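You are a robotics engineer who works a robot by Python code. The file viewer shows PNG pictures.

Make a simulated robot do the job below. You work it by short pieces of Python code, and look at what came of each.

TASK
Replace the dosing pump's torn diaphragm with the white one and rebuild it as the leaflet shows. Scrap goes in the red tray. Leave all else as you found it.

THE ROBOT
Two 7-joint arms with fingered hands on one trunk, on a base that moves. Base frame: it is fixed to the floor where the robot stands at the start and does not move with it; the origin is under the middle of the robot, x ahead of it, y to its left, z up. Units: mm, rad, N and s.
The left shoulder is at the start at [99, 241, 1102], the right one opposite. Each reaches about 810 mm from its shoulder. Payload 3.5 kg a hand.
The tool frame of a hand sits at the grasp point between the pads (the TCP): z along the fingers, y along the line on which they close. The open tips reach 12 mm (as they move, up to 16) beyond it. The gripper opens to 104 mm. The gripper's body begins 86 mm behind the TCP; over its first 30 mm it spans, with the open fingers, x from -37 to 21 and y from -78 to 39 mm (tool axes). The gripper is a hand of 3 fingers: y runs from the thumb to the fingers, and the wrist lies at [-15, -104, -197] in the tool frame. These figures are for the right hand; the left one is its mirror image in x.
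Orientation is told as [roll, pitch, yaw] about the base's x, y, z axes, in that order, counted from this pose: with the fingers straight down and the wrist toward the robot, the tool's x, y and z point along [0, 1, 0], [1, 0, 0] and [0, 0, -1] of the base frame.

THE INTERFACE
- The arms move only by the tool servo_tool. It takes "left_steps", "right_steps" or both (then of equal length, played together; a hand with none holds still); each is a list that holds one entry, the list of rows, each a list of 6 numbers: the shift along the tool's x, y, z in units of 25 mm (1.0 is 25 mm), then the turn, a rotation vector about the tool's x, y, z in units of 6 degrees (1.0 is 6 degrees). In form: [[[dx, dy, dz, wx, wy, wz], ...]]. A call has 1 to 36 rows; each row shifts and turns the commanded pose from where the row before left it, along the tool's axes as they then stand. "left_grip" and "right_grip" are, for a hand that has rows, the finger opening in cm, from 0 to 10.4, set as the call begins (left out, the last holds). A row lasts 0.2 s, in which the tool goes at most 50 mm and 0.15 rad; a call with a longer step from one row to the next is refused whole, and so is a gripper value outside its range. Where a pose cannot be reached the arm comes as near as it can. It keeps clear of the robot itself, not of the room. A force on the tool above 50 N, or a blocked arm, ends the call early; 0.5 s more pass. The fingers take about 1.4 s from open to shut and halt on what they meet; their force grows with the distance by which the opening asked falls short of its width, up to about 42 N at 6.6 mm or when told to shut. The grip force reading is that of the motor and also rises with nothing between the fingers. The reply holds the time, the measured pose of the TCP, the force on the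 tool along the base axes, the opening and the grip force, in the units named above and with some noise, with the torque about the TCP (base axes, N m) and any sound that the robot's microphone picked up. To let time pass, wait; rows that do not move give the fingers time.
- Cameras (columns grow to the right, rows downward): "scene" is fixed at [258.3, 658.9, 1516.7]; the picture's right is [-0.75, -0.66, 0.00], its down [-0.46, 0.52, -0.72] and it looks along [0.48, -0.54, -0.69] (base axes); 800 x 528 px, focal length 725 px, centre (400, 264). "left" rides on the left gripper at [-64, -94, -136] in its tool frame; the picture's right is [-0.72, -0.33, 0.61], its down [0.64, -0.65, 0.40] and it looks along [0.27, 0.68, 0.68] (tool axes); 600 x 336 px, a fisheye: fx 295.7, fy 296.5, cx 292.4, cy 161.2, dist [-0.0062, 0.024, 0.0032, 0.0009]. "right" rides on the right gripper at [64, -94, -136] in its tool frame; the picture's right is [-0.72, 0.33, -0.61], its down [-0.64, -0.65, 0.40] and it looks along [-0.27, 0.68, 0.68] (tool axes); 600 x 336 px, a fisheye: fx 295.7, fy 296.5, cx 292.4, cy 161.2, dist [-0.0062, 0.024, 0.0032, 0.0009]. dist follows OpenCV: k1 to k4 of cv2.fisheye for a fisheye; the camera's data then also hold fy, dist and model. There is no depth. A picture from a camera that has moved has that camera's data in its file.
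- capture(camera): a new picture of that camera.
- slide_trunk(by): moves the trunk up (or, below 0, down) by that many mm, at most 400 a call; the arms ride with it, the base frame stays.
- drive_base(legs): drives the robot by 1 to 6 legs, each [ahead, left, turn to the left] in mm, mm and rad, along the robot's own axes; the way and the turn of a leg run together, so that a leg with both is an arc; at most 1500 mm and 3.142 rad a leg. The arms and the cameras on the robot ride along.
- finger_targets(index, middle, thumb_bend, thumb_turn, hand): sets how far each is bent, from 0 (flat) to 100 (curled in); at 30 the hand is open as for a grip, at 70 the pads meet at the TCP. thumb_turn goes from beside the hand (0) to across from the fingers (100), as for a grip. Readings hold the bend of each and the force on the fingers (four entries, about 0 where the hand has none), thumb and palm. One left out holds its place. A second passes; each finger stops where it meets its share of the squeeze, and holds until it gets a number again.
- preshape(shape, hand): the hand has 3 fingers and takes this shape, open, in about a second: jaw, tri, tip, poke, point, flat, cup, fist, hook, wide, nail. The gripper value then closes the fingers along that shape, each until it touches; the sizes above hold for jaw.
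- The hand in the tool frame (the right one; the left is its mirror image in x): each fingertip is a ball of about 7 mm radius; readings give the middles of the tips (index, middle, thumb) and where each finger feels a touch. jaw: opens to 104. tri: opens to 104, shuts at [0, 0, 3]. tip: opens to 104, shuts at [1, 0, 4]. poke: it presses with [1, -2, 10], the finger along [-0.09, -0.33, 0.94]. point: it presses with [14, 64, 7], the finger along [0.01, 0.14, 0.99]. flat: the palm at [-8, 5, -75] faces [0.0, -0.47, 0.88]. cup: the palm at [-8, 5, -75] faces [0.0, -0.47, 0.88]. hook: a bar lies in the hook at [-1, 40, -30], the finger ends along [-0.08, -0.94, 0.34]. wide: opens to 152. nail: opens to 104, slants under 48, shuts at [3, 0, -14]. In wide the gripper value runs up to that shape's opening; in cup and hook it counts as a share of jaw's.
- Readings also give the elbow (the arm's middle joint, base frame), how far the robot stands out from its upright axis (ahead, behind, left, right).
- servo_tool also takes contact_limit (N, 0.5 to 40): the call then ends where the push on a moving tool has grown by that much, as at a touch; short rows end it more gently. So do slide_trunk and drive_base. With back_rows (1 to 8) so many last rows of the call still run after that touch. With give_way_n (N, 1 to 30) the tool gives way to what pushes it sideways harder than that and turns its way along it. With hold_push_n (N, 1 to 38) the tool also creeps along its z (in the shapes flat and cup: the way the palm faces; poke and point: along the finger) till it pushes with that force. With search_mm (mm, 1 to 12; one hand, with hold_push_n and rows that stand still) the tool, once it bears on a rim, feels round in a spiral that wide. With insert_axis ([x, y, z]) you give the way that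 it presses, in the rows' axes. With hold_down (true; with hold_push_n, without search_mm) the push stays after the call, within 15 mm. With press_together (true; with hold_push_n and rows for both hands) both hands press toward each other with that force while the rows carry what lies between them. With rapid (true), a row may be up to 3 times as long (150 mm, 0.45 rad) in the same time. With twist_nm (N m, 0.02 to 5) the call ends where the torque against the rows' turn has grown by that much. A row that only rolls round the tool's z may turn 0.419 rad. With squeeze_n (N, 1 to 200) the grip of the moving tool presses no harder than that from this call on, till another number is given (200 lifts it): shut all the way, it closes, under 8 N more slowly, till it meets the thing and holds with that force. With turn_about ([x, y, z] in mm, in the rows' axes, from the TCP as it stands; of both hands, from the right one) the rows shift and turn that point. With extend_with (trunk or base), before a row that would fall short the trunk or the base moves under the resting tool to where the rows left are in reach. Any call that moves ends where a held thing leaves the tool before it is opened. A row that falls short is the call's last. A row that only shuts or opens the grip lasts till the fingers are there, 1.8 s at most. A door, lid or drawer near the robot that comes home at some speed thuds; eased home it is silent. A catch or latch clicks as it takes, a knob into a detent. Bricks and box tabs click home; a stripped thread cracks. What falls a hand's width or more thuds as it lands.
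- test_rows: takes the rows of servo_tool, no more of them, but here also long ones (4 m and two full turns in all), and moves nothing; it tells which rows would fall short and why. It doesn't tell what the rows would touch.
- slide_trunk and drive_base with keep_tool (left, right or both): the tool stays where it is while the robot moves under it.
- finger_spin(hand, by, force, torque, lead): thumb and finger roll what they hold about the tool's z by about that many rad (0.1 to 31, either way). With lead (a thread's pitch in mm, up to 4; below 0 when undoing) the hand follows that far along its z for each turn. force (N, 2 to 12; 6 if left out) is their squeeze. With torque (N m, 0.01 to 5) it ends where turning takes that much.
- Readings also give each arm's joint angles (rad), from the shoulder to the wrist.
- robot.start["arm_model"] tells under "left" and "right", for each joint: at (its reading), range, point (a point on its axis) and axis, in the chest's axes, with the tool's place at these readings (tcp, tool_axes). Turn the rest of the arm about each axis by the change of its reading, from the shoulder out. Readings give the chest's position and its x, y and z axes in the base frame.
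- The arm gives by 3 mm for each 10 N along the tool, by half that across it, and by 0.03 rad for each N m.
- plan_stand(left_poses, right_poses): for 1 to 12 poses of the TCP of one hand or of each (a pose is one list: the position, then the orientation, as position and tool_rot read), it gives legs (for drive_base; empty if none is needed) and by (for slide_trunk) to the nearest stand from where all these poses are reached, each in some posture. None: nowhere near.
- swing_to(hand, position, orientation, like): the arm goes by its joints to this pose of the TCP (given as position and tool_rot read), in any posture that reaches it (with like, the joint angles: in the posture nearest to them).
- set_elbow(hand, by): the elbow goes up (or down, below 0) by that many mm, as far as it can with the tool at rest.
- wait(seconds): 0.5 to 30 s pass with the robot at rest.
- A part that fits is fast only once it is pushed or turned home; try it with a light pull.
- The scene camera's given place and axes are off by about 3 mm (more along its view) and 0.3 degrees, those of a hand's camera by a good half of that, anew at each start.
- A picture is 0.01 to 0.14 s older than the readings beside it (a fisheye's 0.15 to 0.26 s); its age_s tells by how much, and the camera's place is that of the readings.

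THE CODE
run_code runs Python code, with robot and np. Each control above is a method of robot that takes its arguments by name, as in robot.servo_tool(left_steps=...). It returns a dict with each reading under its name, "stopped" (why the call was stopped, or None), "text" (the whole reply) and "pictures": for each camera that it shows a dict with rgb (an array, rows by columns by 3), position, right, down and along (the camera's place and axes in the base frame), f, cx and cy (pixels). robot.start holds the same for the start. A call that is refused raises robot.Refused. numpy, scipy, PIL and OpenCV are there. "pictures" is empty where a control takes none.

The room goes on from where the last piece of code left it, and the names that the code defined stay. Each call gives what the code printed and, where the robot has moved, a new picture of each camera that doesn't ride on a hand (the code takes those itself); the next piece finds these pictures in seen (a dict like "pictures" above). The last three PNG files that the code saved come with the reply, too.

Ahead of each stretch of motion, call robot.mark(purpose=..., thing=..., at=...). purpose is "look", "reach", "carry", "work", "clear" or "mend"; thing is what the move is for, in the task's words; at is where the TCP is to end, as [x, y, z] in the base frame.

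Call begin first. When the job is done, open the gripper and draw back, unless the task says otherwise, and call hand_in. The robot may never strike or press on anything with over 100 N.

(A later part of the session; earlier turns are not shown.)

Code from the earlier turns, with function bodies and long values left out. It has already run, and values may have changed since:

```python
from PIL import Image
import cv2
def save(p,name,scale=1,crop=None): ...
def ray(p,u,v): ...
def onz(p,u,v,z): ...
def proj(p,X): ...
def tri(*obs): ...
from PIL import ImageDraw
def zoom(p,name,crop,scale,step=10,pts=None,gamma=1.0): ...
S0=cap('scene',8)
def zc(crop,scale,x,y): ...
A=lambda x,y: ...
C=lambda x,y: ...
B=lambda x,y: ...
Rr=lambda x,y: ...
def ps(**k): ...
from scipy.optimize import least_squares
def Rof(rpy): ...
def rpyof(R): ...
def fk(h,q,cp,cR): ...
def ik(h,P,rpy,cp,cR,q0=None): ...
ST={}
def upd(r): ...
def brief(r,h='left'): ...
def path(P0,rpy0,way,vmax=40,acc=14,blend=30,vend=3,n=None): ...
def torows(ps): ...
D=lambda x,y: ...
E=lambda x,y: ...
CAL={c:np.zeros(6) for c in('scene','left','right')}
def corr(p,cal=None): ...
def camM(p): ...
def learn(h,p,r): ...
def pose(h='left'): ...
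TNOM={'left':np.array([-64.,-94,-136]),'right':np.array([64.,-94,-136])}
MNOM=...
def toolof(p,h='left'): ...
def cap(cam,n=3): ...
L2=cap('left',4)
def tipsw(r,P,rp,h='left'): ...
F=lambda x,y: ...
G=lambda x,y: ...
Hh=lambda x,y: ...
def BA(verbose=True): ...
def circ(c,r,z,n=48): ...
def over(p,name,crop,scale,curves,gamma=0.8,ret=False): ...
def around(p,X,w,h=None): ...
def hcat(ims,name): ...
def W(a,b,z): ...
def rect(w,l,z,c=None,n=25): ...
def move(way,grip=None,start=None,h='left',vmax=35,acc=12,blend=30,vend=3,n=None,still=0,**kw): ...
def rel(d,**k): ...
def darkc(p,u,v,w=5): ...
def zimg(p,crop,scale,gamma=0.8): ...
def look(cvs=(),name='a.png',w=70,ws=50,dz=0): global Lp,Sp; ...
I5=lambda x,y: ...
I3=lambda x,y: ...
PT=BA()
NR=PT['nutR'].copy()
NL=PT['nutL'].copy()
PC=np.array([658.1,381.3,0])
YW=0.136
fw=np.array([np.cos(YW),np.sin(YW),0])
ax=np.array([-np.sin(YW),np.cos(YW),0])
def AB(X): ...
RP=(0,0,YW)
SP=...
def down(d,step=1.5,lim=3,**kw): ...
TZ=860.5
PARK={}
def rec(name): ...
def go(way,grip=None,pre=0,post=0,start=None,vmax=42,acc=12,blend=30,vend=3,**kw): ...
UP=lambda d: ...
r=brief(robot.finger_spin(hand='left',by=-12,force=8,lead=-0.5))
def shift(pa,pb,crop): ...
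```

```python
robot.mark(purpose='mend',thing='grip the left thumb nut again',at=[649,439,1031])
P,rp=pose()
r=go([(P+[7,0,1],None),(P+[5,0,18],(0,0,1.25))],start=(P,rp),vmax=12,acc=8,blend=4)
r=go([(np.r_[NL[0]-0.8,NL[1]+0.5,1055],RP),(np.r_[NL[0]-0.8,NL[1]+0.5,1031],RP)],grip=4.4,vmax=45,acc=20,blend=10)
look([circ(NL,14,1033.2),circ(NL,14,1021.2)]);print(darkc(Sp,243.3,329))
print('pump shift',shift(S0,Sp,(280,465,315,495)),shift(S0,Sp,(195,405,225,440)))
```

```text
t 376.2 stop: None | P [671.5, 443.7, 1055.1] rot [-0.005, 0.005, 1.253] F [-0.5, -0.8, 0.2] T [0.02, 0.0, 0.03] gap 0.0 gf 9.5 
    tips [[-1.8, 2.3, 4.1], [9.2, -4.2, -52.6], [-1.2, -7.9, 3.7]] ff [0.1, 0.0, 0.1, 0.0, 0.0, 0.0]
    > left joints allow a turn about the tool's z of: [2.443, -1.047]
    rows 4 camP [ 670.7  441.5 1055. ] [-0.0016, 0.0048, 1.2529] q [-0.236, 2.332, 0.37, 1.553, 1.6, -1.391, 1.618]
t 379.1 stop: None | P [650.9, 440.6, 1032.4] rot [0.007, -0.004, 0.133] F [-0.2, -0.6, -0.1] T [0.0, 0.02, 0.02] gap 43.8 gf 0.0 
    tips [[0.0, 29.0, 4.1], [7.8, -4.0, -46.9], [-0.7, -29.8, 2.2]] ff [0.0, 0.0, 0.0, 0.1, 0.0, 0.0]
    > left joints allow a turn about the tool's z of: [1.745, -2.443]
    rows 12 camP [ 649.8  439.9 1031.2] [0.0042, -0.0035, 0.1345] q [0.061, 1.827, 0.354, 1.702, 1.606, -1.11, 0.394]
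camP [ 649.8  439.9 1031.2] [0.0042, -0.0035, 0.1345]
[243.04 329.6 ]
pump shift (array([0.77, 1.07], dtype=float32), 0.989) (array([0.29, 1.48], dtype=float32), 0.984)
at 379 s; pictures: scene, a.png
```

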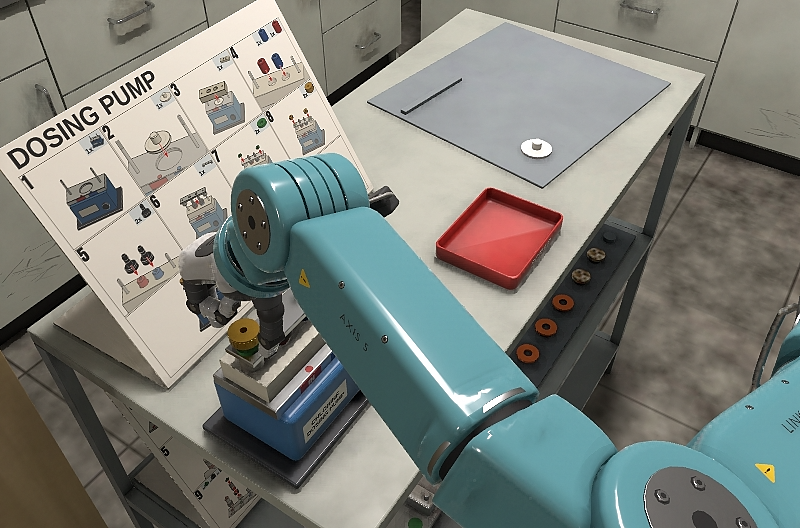

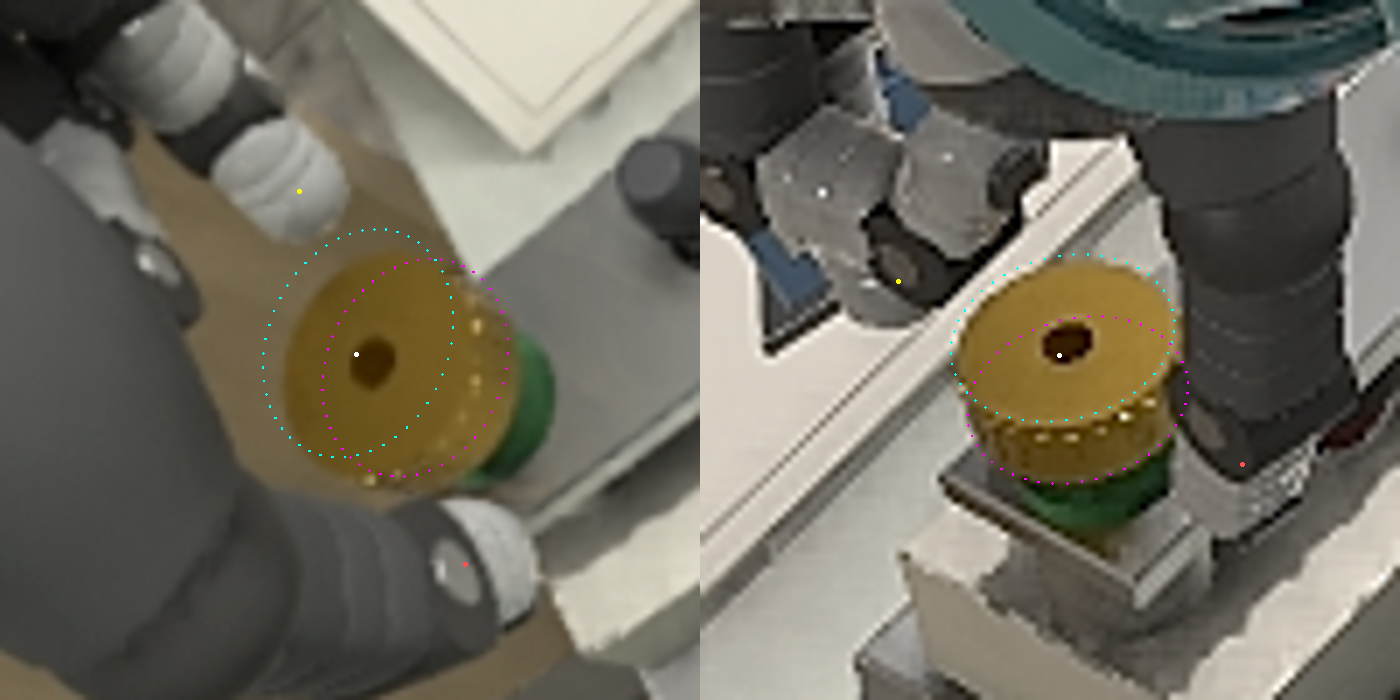

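```python
def tcam():
    M=MNOM['left'];x=CAL['left'];p=dict(L2);p['position']=TNOM['left'].copy();p['right'],p['down'],p['along']=M.T;return corr(p)
TCAM=tcam()
def intool(u,v,dz):
    "point on the pixel's ray that lies dz above the TCP, in tool x (left), y (ahead)"
    return onz(TCAM,u,v,-dz)[:2].round(2)
print('TCP px',proj(TCAM,[0,0,0]))
c=darkc(Lp,304,226,7);print(c,[intool(*c,dz) for dz in (1,2,3)])
c=darkc(PARK['nutR']['img'],298,224,7);print('held on table',c,[intool(*c,dz) for dz in (1,2,3)],PARK['nutR']['tips'])
BIAS=np.array([0.5,1.5,0.5])
def fused():
    P,rp=pose();return (P+np.array(ST['left_position'])-BIAS)/2,(rp+np.array(ST['left_tool_rot']))/2
print(fused())
```

```text
TCP px [[300.72 223.38]]
[304.1  225.15] [array([-2.05, -3.16]), array([-2.53, -3.82]), array([-3.01, -4.49])]
held on table [298.54 223.17] [array([0.77, 0.41]), array([ 0.27, -0.28]), array([-0.23, -0.97])] [[0.6, 17.3, 3.0], [9.5, -1.9, -59.8], [0.8, -19.5, 3.0]]
(array([ 650.08,  439.48, 1031.55]), array([ 0.01, -0.  ,  0.13]))
at 379 s; pictures: none, as the robot has not moved
```

```python
def nudge(dx=0,dy=0,dz=0,n=2,grip=None,post=0,quiet=False,**kw):
    "dx: tool x (left), dy: tool y (ahead), dz: up"
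    rows=[[dx/25/n,dy/25/n,-dz/25/n,0,0,0]]*n+[[0]*6]*post
    a={'left_steps':[[[float(x) for x in r_] for r_ in rows]]}
    if grip is not None:a['left_grip']=grip
    r=robot.servo_tool(**a,**kw)
    if quiet: upd(r)
    else: brief(r)
    return r
def shut(f=8):
    return brief(robot.servo_tool(left_steps=[[[0]*6]],left_grip=0,squeeze_n=f))
r=nudge(-2.2,-2.8,-1,grip=3.6,quiet=True)
p=cap('left');c=darkc(p,298.5,223,7);print(c,[intool(*c,dz) for dz in (2,3)])
r=shut(8)
p=cap('left');c=darkc(p,298.5,223,7);print(c,[intool(*c,dz) for dz in (2,3)])
r=down(-9,1.5,4)
look([circ(NL,14,1042)])
```

```text
[294.02 221.09] [array([2.5 , 2.95]), array([1.98, 2.24])]
t 381.3 stop: None | P [648.2, 438.8, 1028.9] rot [0.005, -0.003, 0.136] F [0.1, -0.8, -0.6] T [0.01, 0.04, 0.01] gap 26.9 gf 7.9 
    tips [[-0.4, 19.7, 2.9], [9.0, -3.6, -53.6], [0.4, -18.0, 2.8]] ff [5.3, 0.0, 0.1, 0.0, 5.6, 0.1]
    > left_mean force: [0.0, -0.11, 0.19]
    > left_touch: [[1.2, 16.2, 3.0], -, [1.4, -12.9, 2.8]]
    > right_mean force: [-0.18, -0.06, 0.02]
    > left joints allow a turn about the tool's z of: [1.745, -2.443]
[293.94 221.13] [array([2.56, 2.97]), array([2.04, 2.26])]
t 382.6 stop: stopped in row 4 (left hand): the force on the tool changed by as much as was asked; the commanded pose now lies on the row's line, as far along as the tool got | P [649.3, 437.5, 1029.9] rot [0.005, -0.005, 0.136] F [-0.4, -1.3, -1.0] T [0.0, -0.02, -0.04] gap 24.4 gf 7.9 
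    tips [[0.5, 19.7, 3.7], [8.6, -3.1, -58.8], [-0.9, -17.7, 2.8]] ff [6.8, 0.1, 0.0, 0.1, 6.9, 0.0]
    > left_touch: [[1.3, 14.0, 4.3], -, [0.8, -12.3, 2.9]]
    > left joints allow a turn about the tool's z of: [1.745, -2.443]
    > stopped in row 4 (left hand): the force on the tool changed by as much as was asked; the commanded pose now lies on the row's line, as far along as the tool got
    camP [ 649.8  438.  1030.3] [0.0053, -0.0049, 0.1335]
camP [ 649.8  438.  1030.3] [0.0053, -0.0049, 0.1335]
at 383 s; pictures: scene, a.png
```

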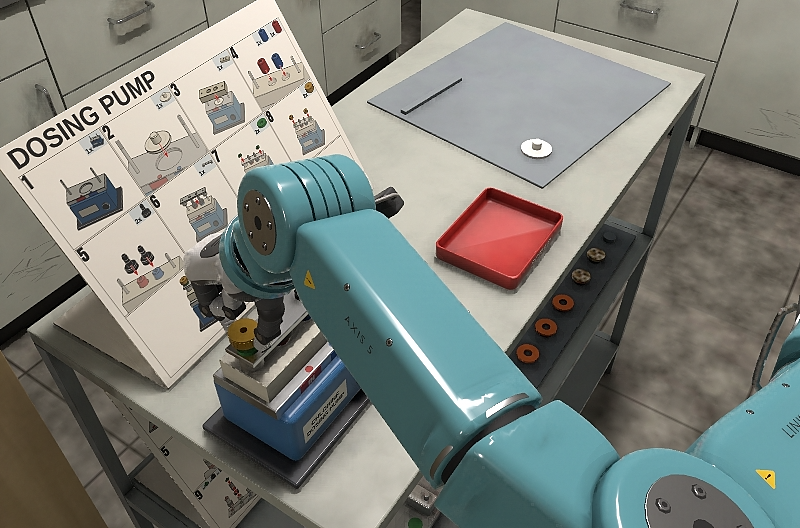

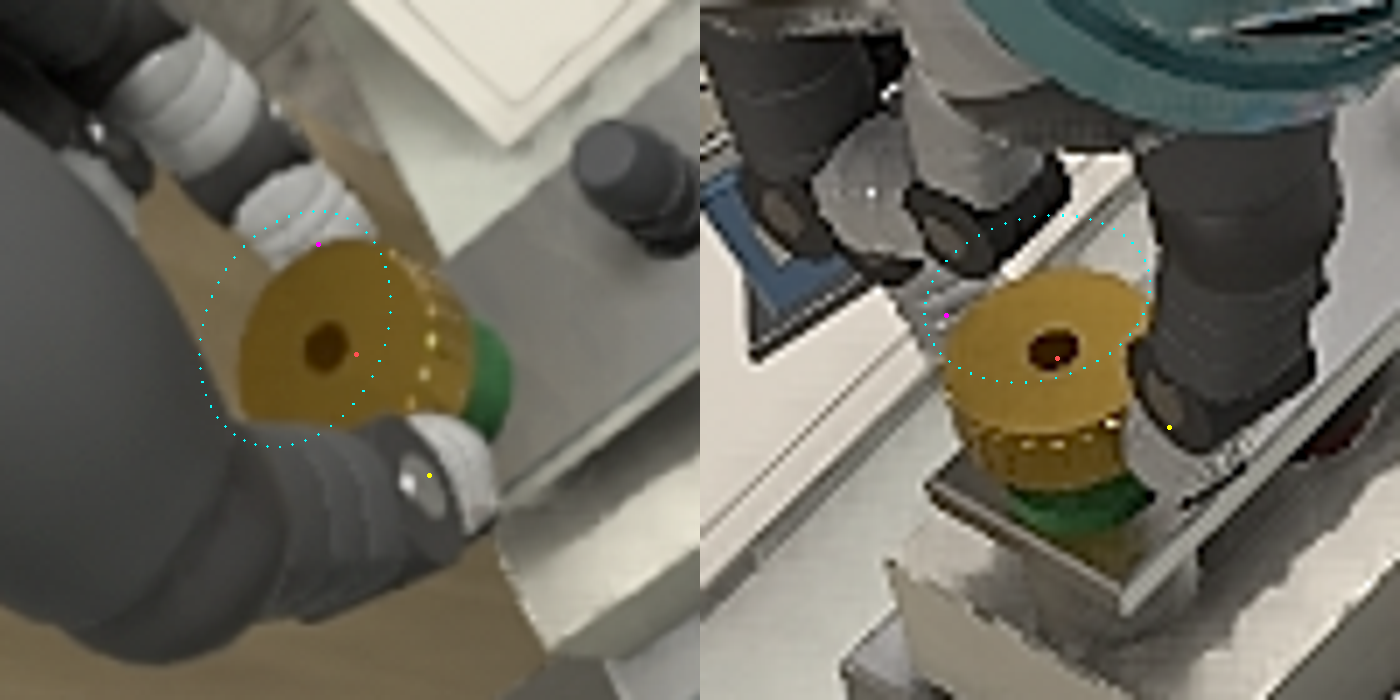

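```python
def twist(ang,dz=0,about=(0,0,0),step=0.2,pre=0,post=0,grip=None,**kw):
    "ang>0: counter-clockwise seen from above (undoing); dz: up"
    n=max(2,int(np.ceil(abs(ang)/step))+2);w=np.minimum(np.minimum(np.arange(n)+0.7,np.arange(n)[::-1]+0.7),2.0);w/=w.sum()
    rows=[[0]*6]*pre+[[0,0,float(-dz/25*k),0,0,float(-ang*k/np.radians(6))] for k in w]+[[0]*6]*post
    a={'left_steps':[rows]}
    if grip is not None:a['left_grip']=grip
    if np.any(about): a['turn_about']=[float(x) for x in about]
    return brief(robot.servo_tool(**a,**kw))
robot.mark(purpose='work',thing='unscrew the left thumb nut',at=[649,439,1038])
r=twist(2.0,0.8,about=(1.0,0.9,0),step=0.17,post=2)
p=cap('left');c=darkc(p,296,222,7);print(c,[intool(*c,dz) for dz in (2,3)])
r=down(-9,1.5,4)
look([circ(NL,14,1042)])
```

```text
t 385.9 stop: None | P [651.5, 439.6, 1030.2] rot [-0.005, -0.003, 2.131] F [1.5, 1.7, 0.2] T [0.0, -0.01, -0.01] gap 23.5 gf 7.4 
    tips [[0.5, 19.7, 3.7], [8.6, -3.1, -58.8], [-0.9, -17.7, 2.8]] ff [7.2, 0.1, 0.1, 0.0, 6.5, 0.0]
    > left_mean force: [1.31, 1.29, -0.21]
    > left_touch: [[0.9, 15.3, 3.5], -, [0.7, -12.4, 2.6]]
    > right_mean force: [-0.35, -0.05, -0.22]
    > left joints allow a turn about the tool's z of: [3.665, -0.349]
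[293.66 222.67] [array([3.14, 2.2 ]), array([2.62, 1.49])]
t 387.4 stop: None | P [649.6, 439.3, 1039.7] rot [-0.005, -0.003, 2.129] F [-0.3, -0.2, -0.4] T [-0.03, 0.01, -0.01] gap 23.4 gf 7.9 
    tips [[0.5, 19.7, 3.7], [8.6, -3.1, -58.8], [-0.4, -18.6, 3.2]] ff [6.2, 0.0, 0.0, 0.1, 6.3, 0.1]
    > left_touch: [[1.3, 15.0, 4.2], -, [1.1, -13.8, 2.9]]
    > left joints allow a turn about the tool's z of: [3.665, -0.349]
    camP [ 650.8  437.8 1040.1] [-0.0029, -0.0018, 2.1281]
camP [ 650.8  437.8 1040.1] [-0.0029, -0.0018, 2.1281]
at 387 s; pictures: scene, a.png
```

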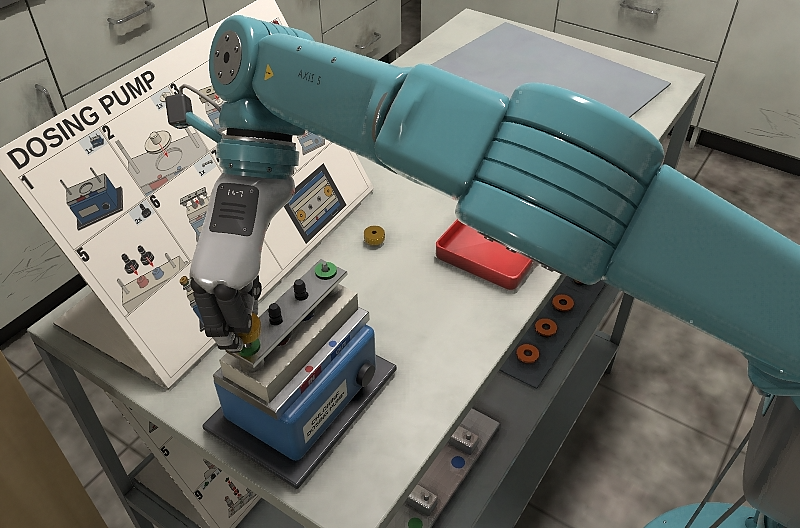

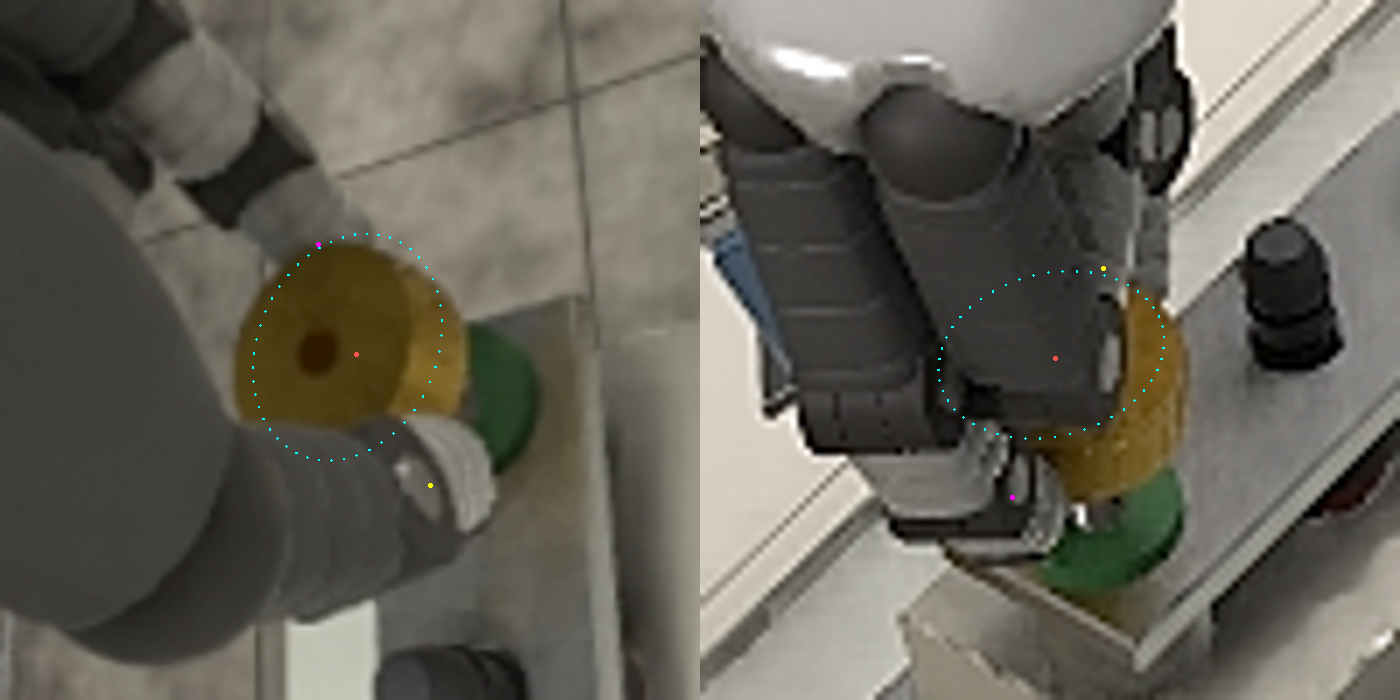

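```python
tg=W(*SP['nutL'],0)
robot.mark(purpose='carry',thing='left thumb nut, to the table',at=[tg[0],tg[1],872])
r=go([UP(30),(W(40,-120,1070),(0,0,0.7)),(tg+[0,0,960],RP),(tg+[0,0,881],RP)],start=fused(),blend=[18,70,50])
r=down(16,1.5,3)
look([circ(tg,8,TZ)],dz=-5)
```

```text
t 392.2 stop: None | P [775.8, 180.9, 882.7] rot [-0.007, 0.001, 0.144] F [0.7, -0.2, -0.2] T [-0.01, 0.01, -0.02] gap 23.3 gf 7.7 
    tips [[-0.1, 17.8, 3.5], [8.6, -3.1, -58.8], [-0.3, -19.1, 3.7]] ff [6.4, 0.0, 0.0, 0.0, 6.5, 0.0]
    > left_touch: [[0.4, 13.2, 4.2], -, [1.3, -12.4, 2.6]]
    > left joints allow a turn about the tool's z of: [1.396, -0.524]
    rows 22 camP [774.9 181.  881.4] [-0.0058, 0.0019, 0.1431] q [-0.93, 2.494, 0.887, 1.628, 1.213, -0.86, 1.328]
t 394.5 stop: stopped in row 9 (left hand): the force on the tool changed by as much as was asked; the commanded pose now lies on the row's line, as far along as the tool got | P [774.9, 183.0, 872.8] rot [-0.005, 0.0, 0.144] F [-0.2, 0.6, -0.1] T [0.0, -0.02, 0.02] gap 24.6 gf 7.7 
    tips [[-0.1, 17.8, 3.5], [8.6, -3.1, -58.8], [-0.3, -19.1, 3.7]] ff [6.8, 0.0, 0.0, 0.0, 7.2, 0.0]
    > left_touch: [[0.5, 14.2, 3.3], -, [1.0, -12.8, 3.0]]
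    > left joints allow a turn about the tool's z of: [1.396, -0.524]
    > stopped in row 9 (left hand): the force on the tool changed by as much as was asked; the commanded pose now lies on the row's line, as far along as the tool got
    camP [774.6 181.7 870.5] [-0.0064, 0.0001, 0.1406]
camP [774.6 181.7 870.5] [-0.0064, 0.0001, 0.1406]
at 394 s; pictures: scene, a.png
```

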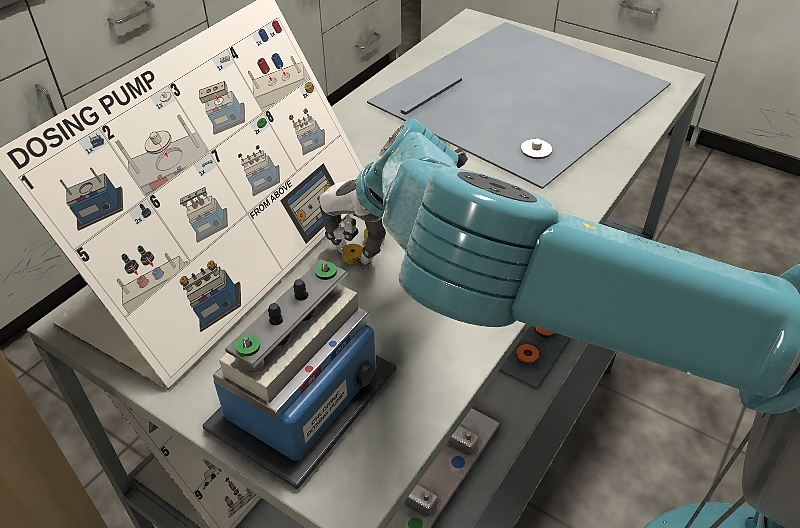

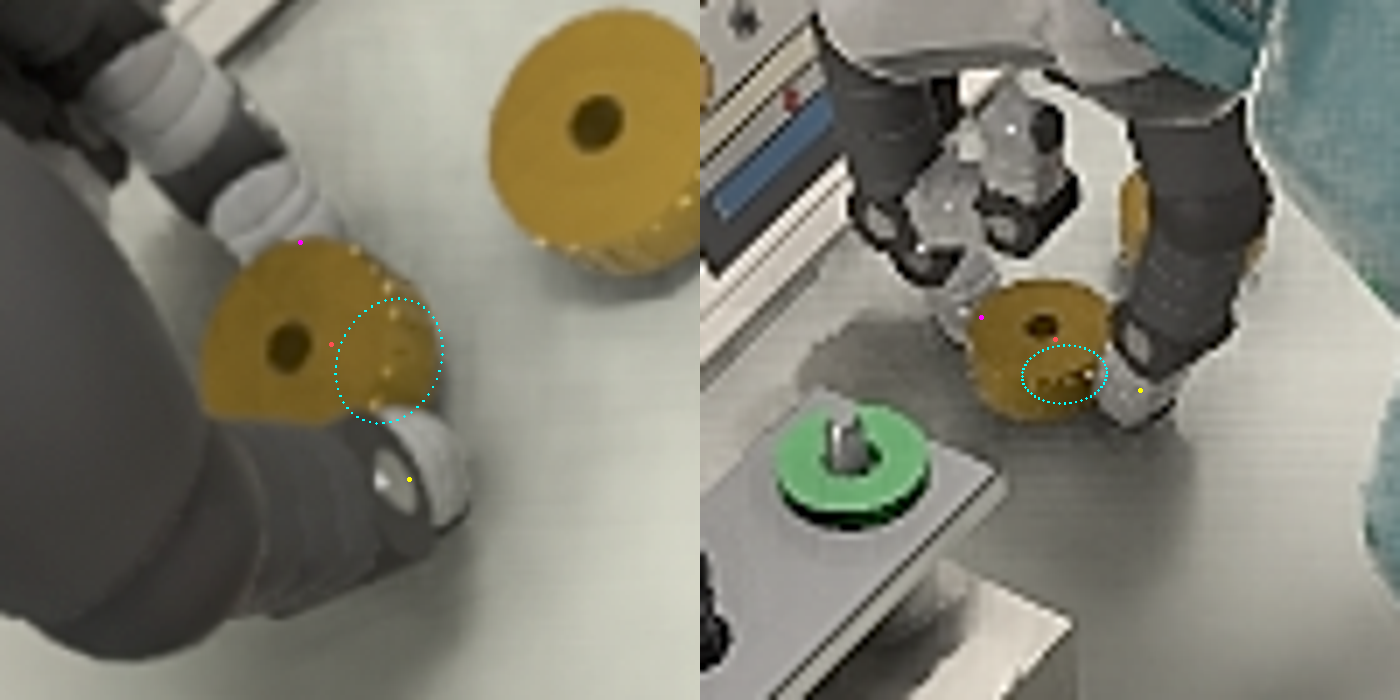

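```python
rec('nutL')
def pumpshift(S):
    o=[]
    for crop,X in (((280,468,315,495),PT['baseFL']),((195,408,218,440),PT['baseBL']),((378,352,402,380),PT['baseFR'])):
        try:
            d,cc=shift(S0,S,crop);u,v=proj(corr(S0),X)[0];o.append((X,onz(corr(S0),u+d[0],v+d[1],X[2])-X,cc))
        except Exception as e: pass
    o=[x for x in o if x[2]>0.975];A_=[];b=[]
    for X,d,cc in o:
        A_+=[[1,0,-(X[1]-PC0[1])],[0,1,X[0]-PC0[0]]];b+=[d[0],d[1]]
    s=np.linalg.lstsq(np.array(A_),np.array(b),rcond=None)[0];print('pump shift',s[:2],'turn',round(s[2],4),'n',len(o),'res',(np.array(A_)@s-b).round(2));return s
PC0=PC.copy();YW0=YW
def setpump(s):
    global PC,YW,fw,ax,NR,NL,RP
    PC=PC0+[s[0],s[1],0];YW=YW0+s[2];fw=np.array([np.cos(YW),np.sin(YW),0]);ax=np.array([-np.sin(YW),np.cos(YW),0]);RP=(0,0,YW)
    NR=W(0,-58,1029.5);NL=W(0,58,1029.5)
SPW={k:W(*v,0) for k,v in SP.items()}
setpump(pumpshift(Sp));print(NR,NL)
robot.mark(purpose='reach',thing='right green spacer',at=[NR[0],NR[1],1015])
r=go([UP(100),(W(15,-100,1062),RP),(W(0,-58,1060),(0,0,YW+0.35))],grip=4.4,pre=2,start=fused(),blend=[60,30])
r=brief(robot.preshape(shape='nail',hand='left'))
look([circ(NR,11,1012),circ(NR,3,1021)],dz=-35)
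```

```text
pump shift [-0.05 -0.09] turn 0.0174 n 1 res [ 0. -0.]
[ 666.92  323.89 1029.5 ] [ 649.19  438.53 1029.5 ]
t 398.9 stop: None | P [670.1, 324.8, 1061.8] rot [0.003, -0.001, 0.502] F [1.2, -0.3, -0.3] T [0.03, -0.01, -0.02] gap 45.3 gf 0.1 
    tips [[0.4, 28.0, 4.1], [8.9, -4.1, -46.4], [-0.3, -30.3, 2.6]] ff [0.1, 0.0, 0.1, 0.0, 0.1, 0.0]
    > left joints allow a turn about the tool's z of: [2.443, -1.396]
    rows 15 camP [ 669.3  322.7 1060.4] [0.0028, 0.0005, 0.5015] q [-0.346, 2.086, 0.852, 1.874, 1.442, -1.386, 1.203]
t 399.8 stop: None | P [670.1, 324.8, 1061.8] rot [0.003, -0.001, 0.5] F [-0.5, 0.1, -0.2] T [0.0, 0.04, -0.03] gap 95.4 gf 0.1 
    tips [[-0.1, 57.0, 3.7], [8.9, -4.1, -46.4], [0.3, -58.7, 1.0]] ff [0.0, 0.0, 0.0, 0.0, 0.0, 0.0]
camP [ 669.3  322.7 1060.5] [0.0036, 0.0004, 0.4999]
at 401 s; pictures: scene, a.png
```

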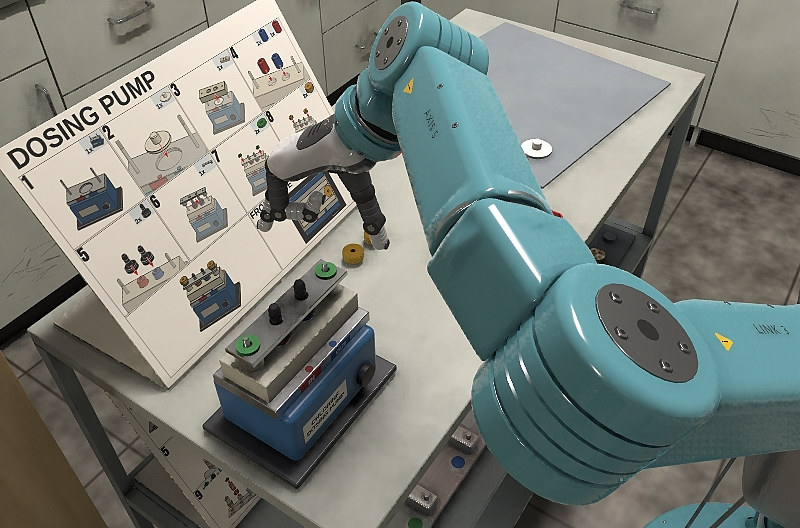

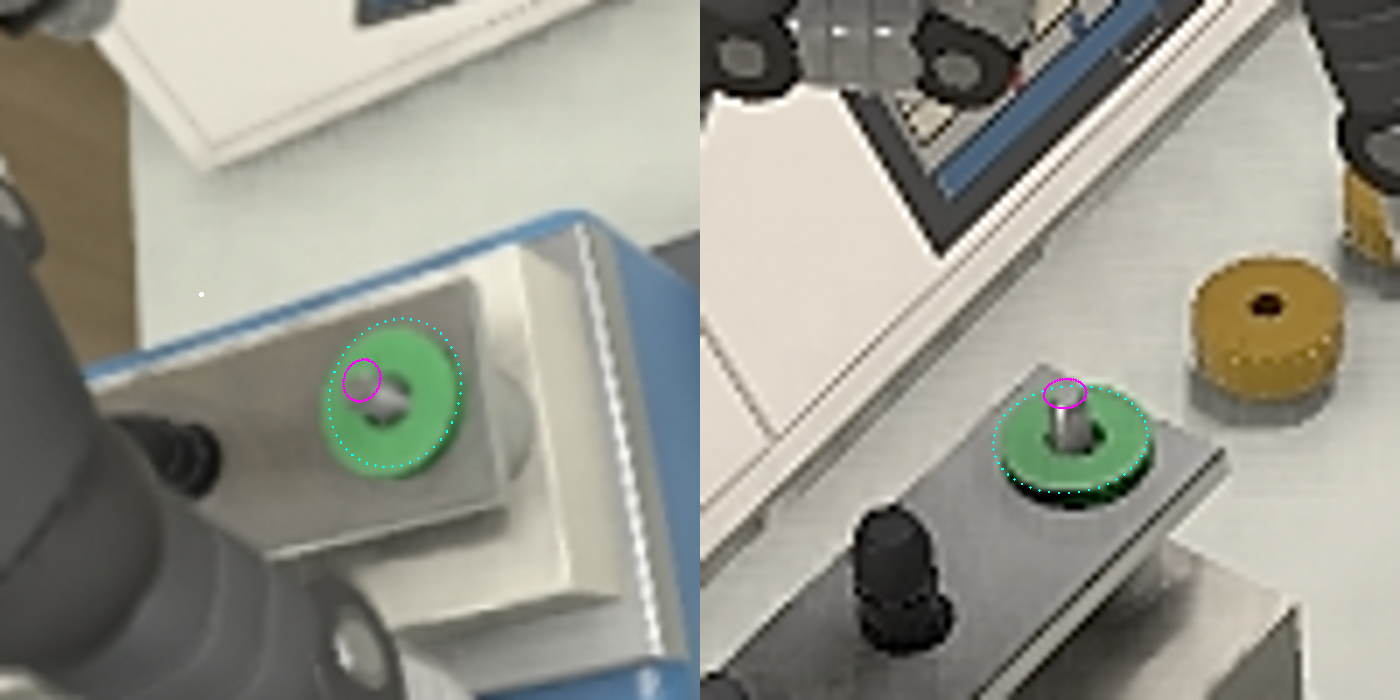

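```python
setpump(pumpshift(Sp));print(NR,NL,YW)
S6,L7=Sp,Lp
def undist(p,uv):
    uv=np.array(uv,float).reshape(-1,1,2)
    if p.get('model')=='fisheye':
        K=np.array([[p['f'],0,p['cx']],[0,p['fy'],p['cy']],[0,0,1.]]);xy=cv2.fisheye.undistortPoints(uv,K,np.array(p['dist'],float))[:,0]
    else: xy=(uv[:,0]-[p['cx'],p['cy']])/p['f']
    return xy[:,:1]*p['right']+xy[:,1:]*p['down']+p['along']
def ortho(p,c,z,half=25,res=12,yaw=None,q=None,gamma=0.8):
    "picture laid on the plane z, seen from above: up = ahead, left = left"
    yaw=YW if yaw is None else yaw;hl=half if np.iterable(half) else (half,half)
    f=np.array([np.cos(yaw),np.sin(yaw),0]);a=np.array([-np.sin(yaw),np.cos(yaw),0])
    us=(np.arange(int(2*hl[0]*res))+0.5)/res-hl[0];vs=(np.arange(int(2*hl[1]*res))+0.5)/res-hl[1];U,V=np.meshgrid(us,vs)
    X=np.array([c[0],c[1],z])-U[...,None]*a-V[...,None]*f
    uv=proj(q or corr(p),X.reshape(-1,3)).reshape(*U.shape,2).astype(np.float32)
    im=cv2.remap((255*(p['rgb']/255.)**gamma).astype(np.uint8),uv[...,0],uv[...,1],cv2.INTER_CUBIC)
    return im
def grid(im,res=12,rad=(),step=5,marks=()):
    im=Image.fromarray(im);d=ImageDraw.Draw(im);cx,cy=im.width/2,im.height/2
    for k in range(-30,31):
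        x=cx-k*step*res;y=cy-k*step*res
        d.line([(x,cy-3),(x,cy+3)],fill=(255,0,255));d.line([(cx-3,y),(cx+3,y)],fill=(255,0,255))
        d.text((x-4,2),str(k*step),fill=(255,0,255));d.text((2,y-5),str(k*step),fill=(255,0,255))
    for r_ in rad:
        b0,a0,r_=r_ if np.iterable(r_) else (0,0,r_)
        for t in np.linspace(0,2*np.pi,max(16,int(r_*5)),endpoint=False):
            x=cx+(r_*np.cos(t)-b0)*res;y=cy+(r_*np.sin(t)-a0)*res;d.ellipse([x-1,y-1,x+1,y+1],fill=(0,255,255))
    return im
def fitmask(m,res=12):
    m=cv2.morphologyEx(m.astype(np.uint8),cv2.MORPH_OPEN,np.ones((5,5)));cs,_=cv2.findContours(m,cv2.RETR_EXTERNAL,cv2.CHAIN_APPROX_NONE)
    c=max(cs,key=cv2.contourArea)[:,0].astype(float);pt=-((c+0.5)-np.array(m.shape[::-1])/2)/res
    s=least_squares(lambda x:np.hypot(*(pt-x[:2]).T)-x[2],[*pt.mean(0),10],loss='cauchy',f_scale=0.2);return s.x.round(2) # left, ahead, radius
def green(im): 
    f=im.astype(float);g=f[...,1]-(f[...,0]+f[...,2])/2;return g>0.55*np.percentile(g[g>15],80)
ims=[]
for p in (L7,S6):
    o=ortho(p,NR,1012);print(fitmask(green(o)));ims.append(grid(o,rad=(11,4)))
hcat(ims,'a.png')
print('tool',fused(), 'stud',tri((corr(L7),*zc(around(L7,toolof(L7)[0]-[0,0,35],70),5,360,387)),(corr(S6),*zc(around(S6,toolof(L7)[0]-[0,0,35],50),7,366,397))))
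```

```text
pump shift [-0.84  0.43] turn 0.0082 n 2 res [ 0.05  0.1  -0.05 -0.1 ]
[ 665.59  324.33 1029.5 ] [ 648.93  439.13 1029.5 ] 0.14415293262513784
[ 0.18  0.01 11.27]
[-1.    0.57 11.05]
tool (array([ 669.47,  323.02, 1060.9 ]), array([ 0. , -0. ,  0.5])) stud (array([ 666.1,  324.3, 1021. ]), [0.2, 0.2])
at 403 s; pictures: a.png
```

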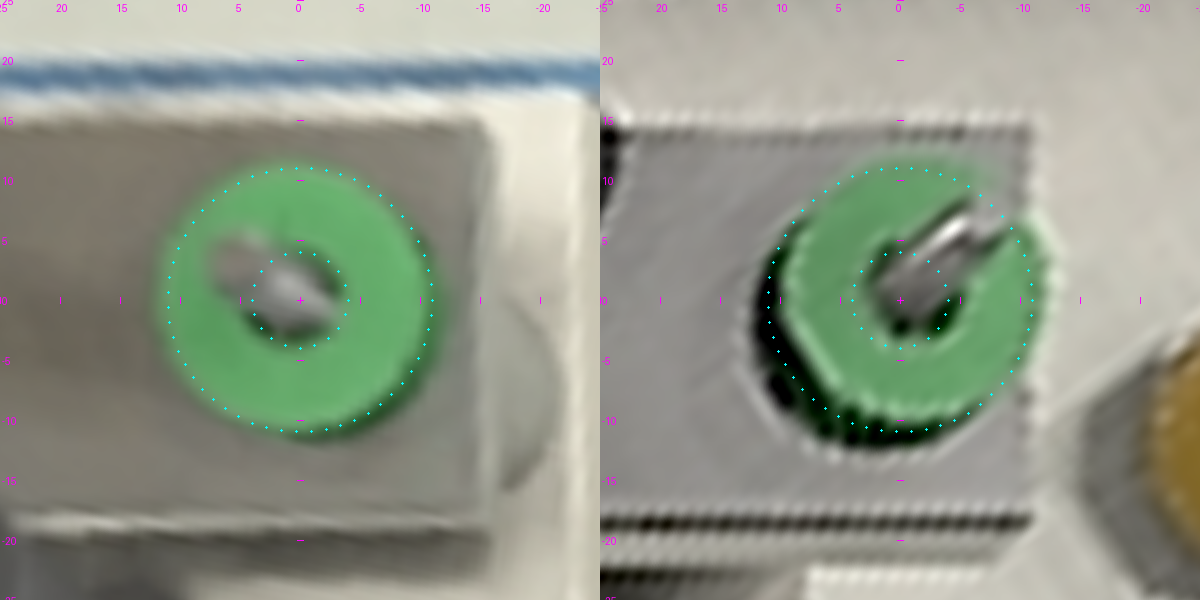

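```python
P,rp=pose()
r=go([(np.r_[NR[0],NR[1],1040],None),(np.r_[NR[0],NR[1],1026],None)],grip=3.0,start=(P,rp),vmax=8,acc=5,blend=8,post=1)
look([circ(NR,11,1013),circ(NR,3,1021.5)],dz=-8)
```

```text
t 407.2 stop: None | P [664.9, 326.7, 1028.6] rot [0.005, -0.001, 0.5] F [-0.6, -0.1, -0.9] T [-0.01, 0.01, -0.03] gap 31.2 gf 0.1 
    tips [[-1.4, 21.0, -14.1], [9.0, -3.6, -47.8], [-2.0, -21.9, -16.0]] ff [0.1, 0.0, 0.0, 0.0, 0.0, 0.1]
    > left joints allow a turn about the tool's z of: [2.618, -1.571]
    rows 7 camP [ 665.3  324.9 1028.1] [0.0043, -0.0025, 0.4979] q [-0.412, 2.025, 0.85, 1.948, 1.353, -1.36, 1.257]
camP [ 665.3  324.9 1028.1] [0.0043, -0.0025, 0.4979]
at 407 s; pictures: scene, a.png
```

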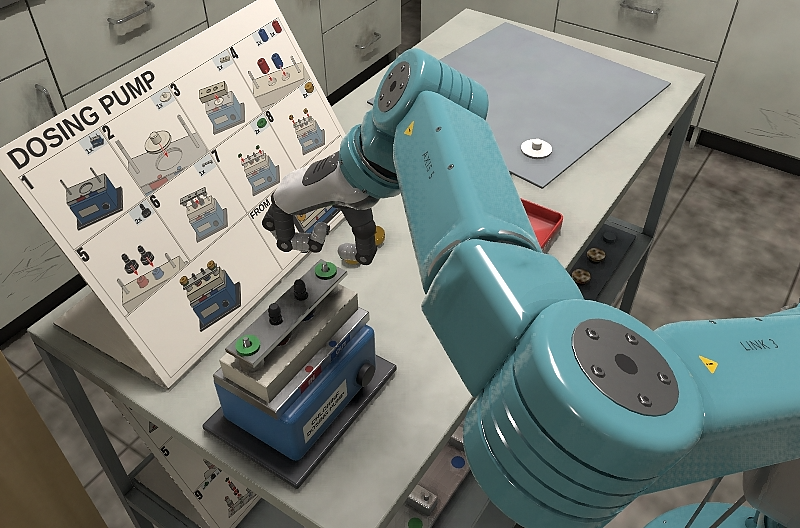

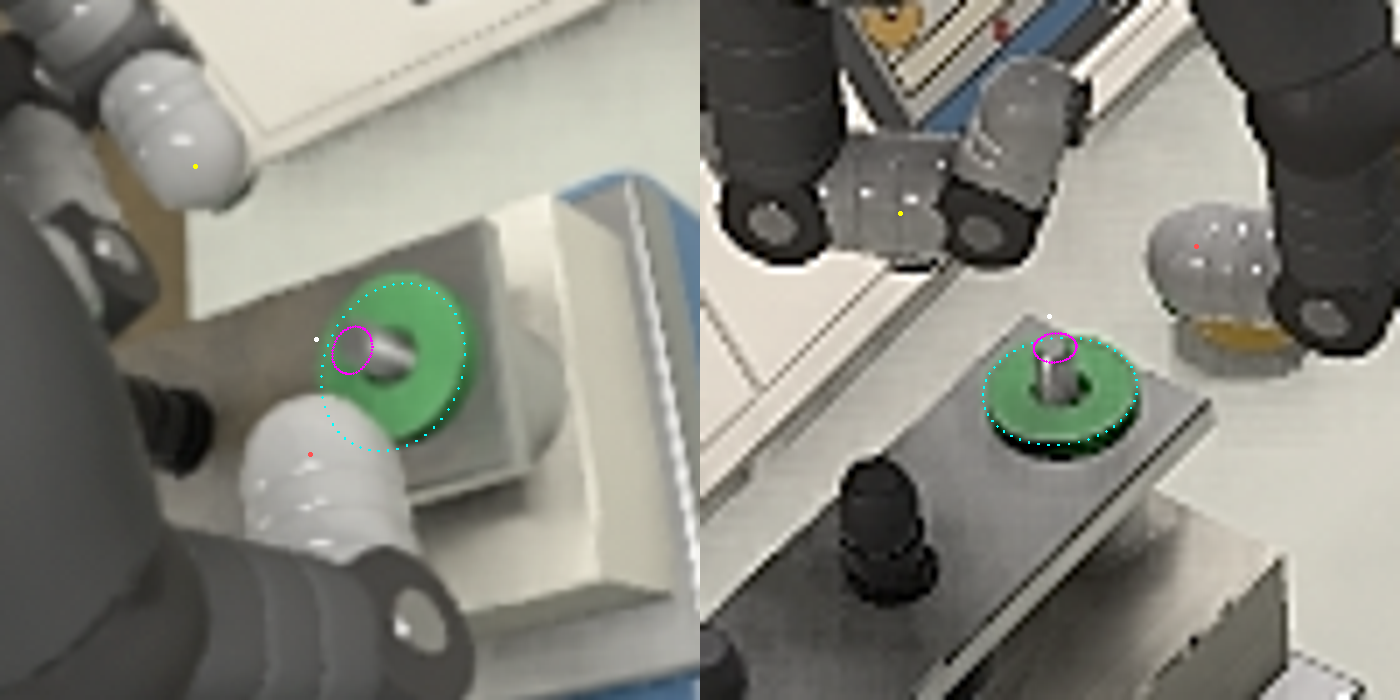

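```python
def washer(p,z):
    P,rp=toolof(p);return fitmask(green(ortho(p,P,z,yaw=rp[2])))
w=washer(Lp,1013);print(w)
P,rp=toolof(Lp);R=Rof(rp);cW=P+R@np.array([w[0],w[1],0]);print(cW)
rp2=(0,0,YW+0.62);tgt=cW-Rof(rp2)@np.array([-1.7,-0.45,0]);tgt[2]=1012
r=go([(tgt,rp2)],grip=2.7,start=(P,rp),vmax=20,acc=12,post=1)
look([circ(NR,11,1013),circ(NR,3,1021.5)],dz=4,w=55,ws=40);print(washer(Lp,1013))
```

```text
[-1.6   0.53 11.57]
[ 666.57  323.74 1028.11]
t 409.0 stop: None | P [665.5, 326.3, 1011.8] rot [0.002, -0.001, 0.768] F [1.2, -0.7, -0.4] T [-0.03, -0.02, -0.02] gap 26.9 gf 0.1 
    tips [[-1.4, 21.0, -14.1], [9.1, -4.2, -47.4], [-1.8, -21.3, -14.6]] ff [0.1, 0.1, 0.0, 0.0, 0.1, 0.0]
    > left joints allow a turn about the tool's z of: [2.967, -1.396]
    rows 7 camP [ 664.6  325.6 1011.2] [0.0006, -0.0004, 0.7666] q [-0.456, 2.119, 0.815, 1.943, 1.332, -1.452, 1.574]
camP [ 664.6  325.6 1011.2] [0.0006, -0.0004, 0.7666]
[-0.57 -1.34 12.19]
at 409 s; pictures: scene, a.png
```

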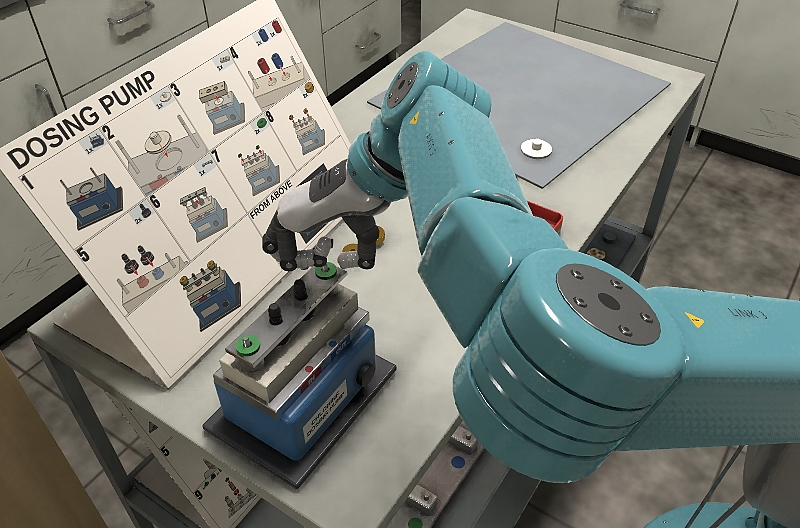

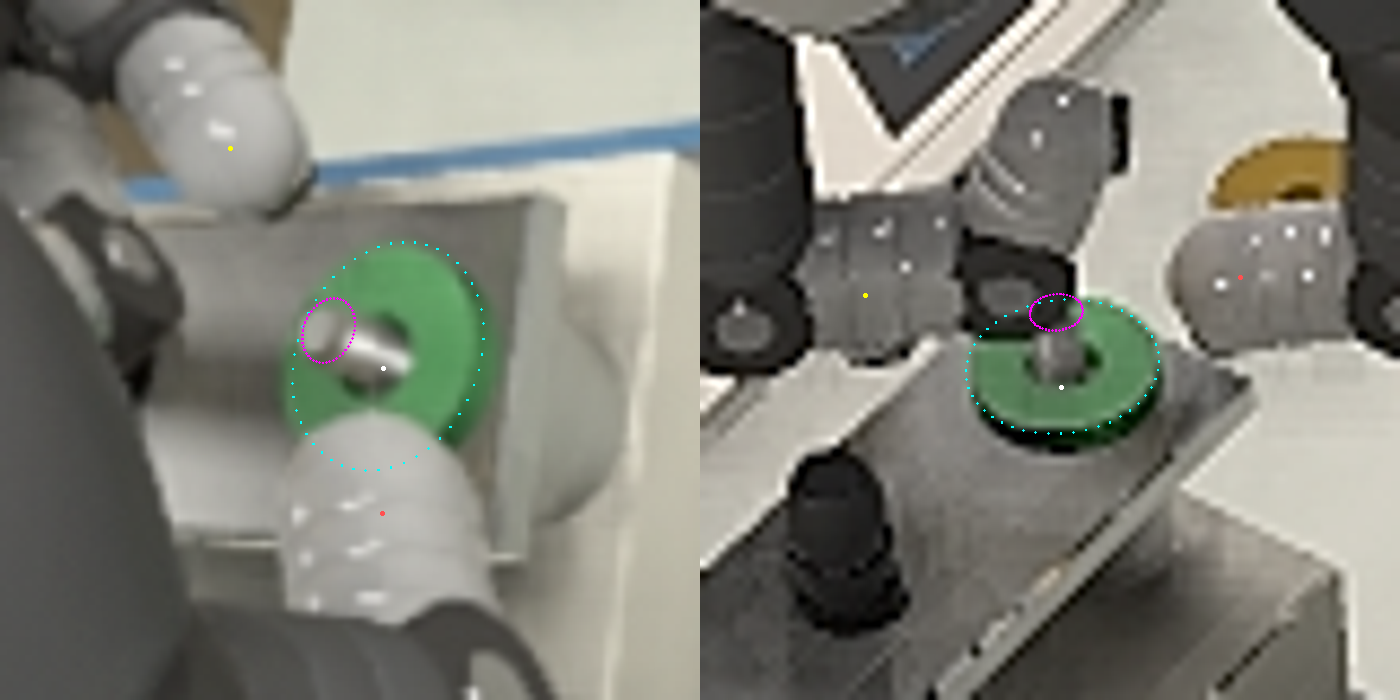

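```python
r=down(15,1.5,3)
look([circ(NR,11,1013),circ(NR,3,1021.5)],dz=14,w=55,ws=40)
```

```text
t 411.2 stop: stopped in row 8 (left hand): the force on the tool changed by as much as was asked; the commanded pose now lies on the row's line, as far along as the tool got | P [664.5, 327.3, 1003.2] rot [0.003, -0.002, 0.766] F [-0.2, -0.4, 2.2] T [0.06, -0.03, -0.01] gap 27.0 gf 0.1 
    tips [[-1.4, 21.0, -14.1], [9.1, -4.2, -47.4], [-1.8, -21.3, -14.6]] ff [1.6, 0.0, 0.0, 0.0, 0.0, 0.0]
    > left_touch: [[-5.9, 17.7, -7.6], -, -]
    > left joints allow a turn about the tool's z of: [2.967, -1.571]
    > stopped in row 8 (left hand): the force on the tool changed by as much as was asked; the commanded pose now lies on the row's line, as far along as the tool got
    camP [ 664.5  325.2 1003.1] [-0.0003, -0.002, 0.7661]
camP [ 664.5  325.2 1003.1] [-0.0003, -0.002, 0.7661]
at 411 s; pictures: scene, a.png
```

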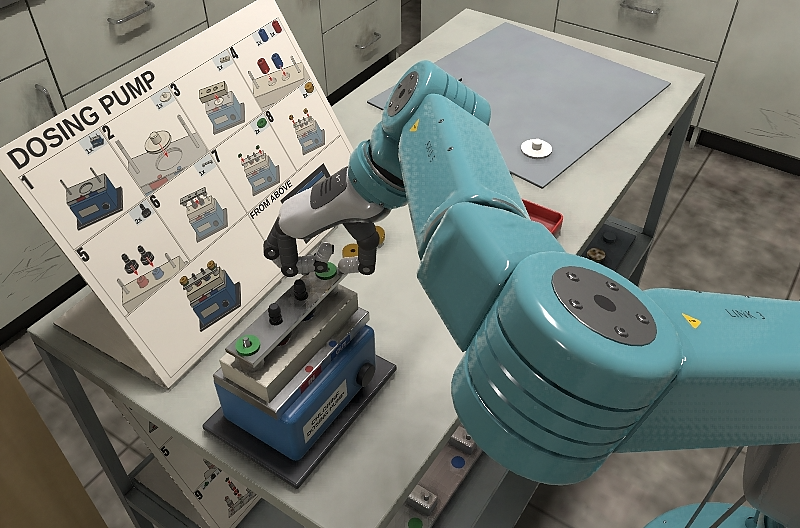

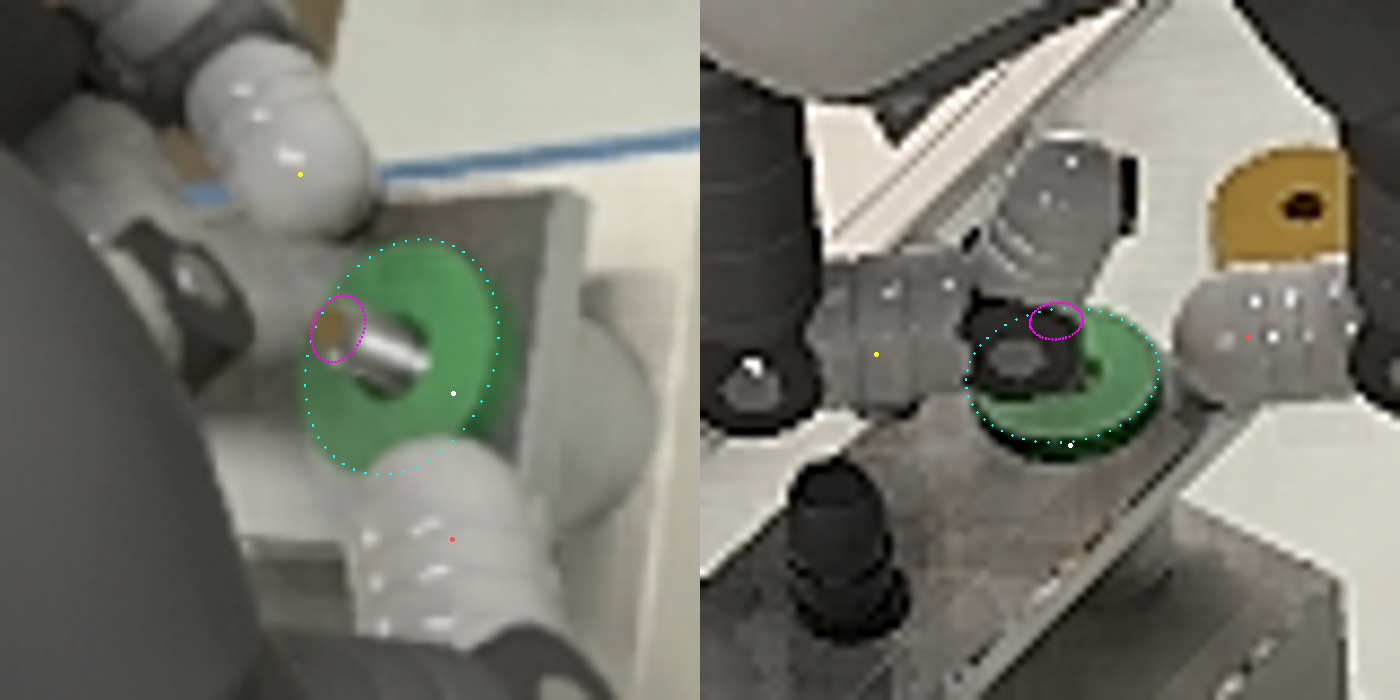

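```python
r=brief(robot.servo_tool(left_steps=[[[0]*6]],left_grip=0,squeeze_n=5,hold_push_n=2))
robot.mark(purpose='carry',thing='right green spacer, to the table',at=[SPW['spR'][0],SPW['spR'][1],856])
r=brief(robot.servo_tool(left_steps=[[[0,0,-d/25,0,0,0] for d in (2,4,6,8,8)]]))
look([circ(NR,11,1013),circ(NR,3,1021.5)],dz=8,w=55,ws=40)
```

```text
t 412.9 stop: None | P [664.5, 327.4, 1003.5] rot [0.001, -0.002, 0.766] F [-0.1, -0.8, 2.9] T [-0.04, -0.04, -0.02] gap 16.4 gf 5.5 
    tips [[-2.8, 15.6, -14.5], [9.6, -2.4, -56.3], [-2.8, -15.8, -15.4]] ff [6.6, 0.1, 0.1, 0.0, 5.8, 0.0]
    > left_touch: [[-0.5, 9.6, -8.1], -, [-4.1, -10.7, -9.7]]
    > left joints allow a turn about the tool's z of: [2.967, -1.571]
t 414.3 stop: None | P [664.7, 327.1, 1030.9] rot [0.003, 0.0, 0.766] F [1.0, 0.4, 0.5] T [-0.01, 0.02, 0.01] gap 15.7 gf 4.9 
    tips [[-2.8, 15.4, -12.8], [9.5, -3.7, -57.5], [-2.8, -15.8, -15.4]] ff [4.3, 0.1, 0.1, 0.0, 4.3, 0.1]
    > left_touch: [[1.1, 10.1, -7.8], -, [-3.0, -11.4, -9.1]]
    > left joints allow a turn about the tool's z of: [2.793, -1.396]
camP [ 663.8  325.8 1029.6] [0.0004, 0.0005, 0.7663]
at 414 s; pictures: scene, a.png
```

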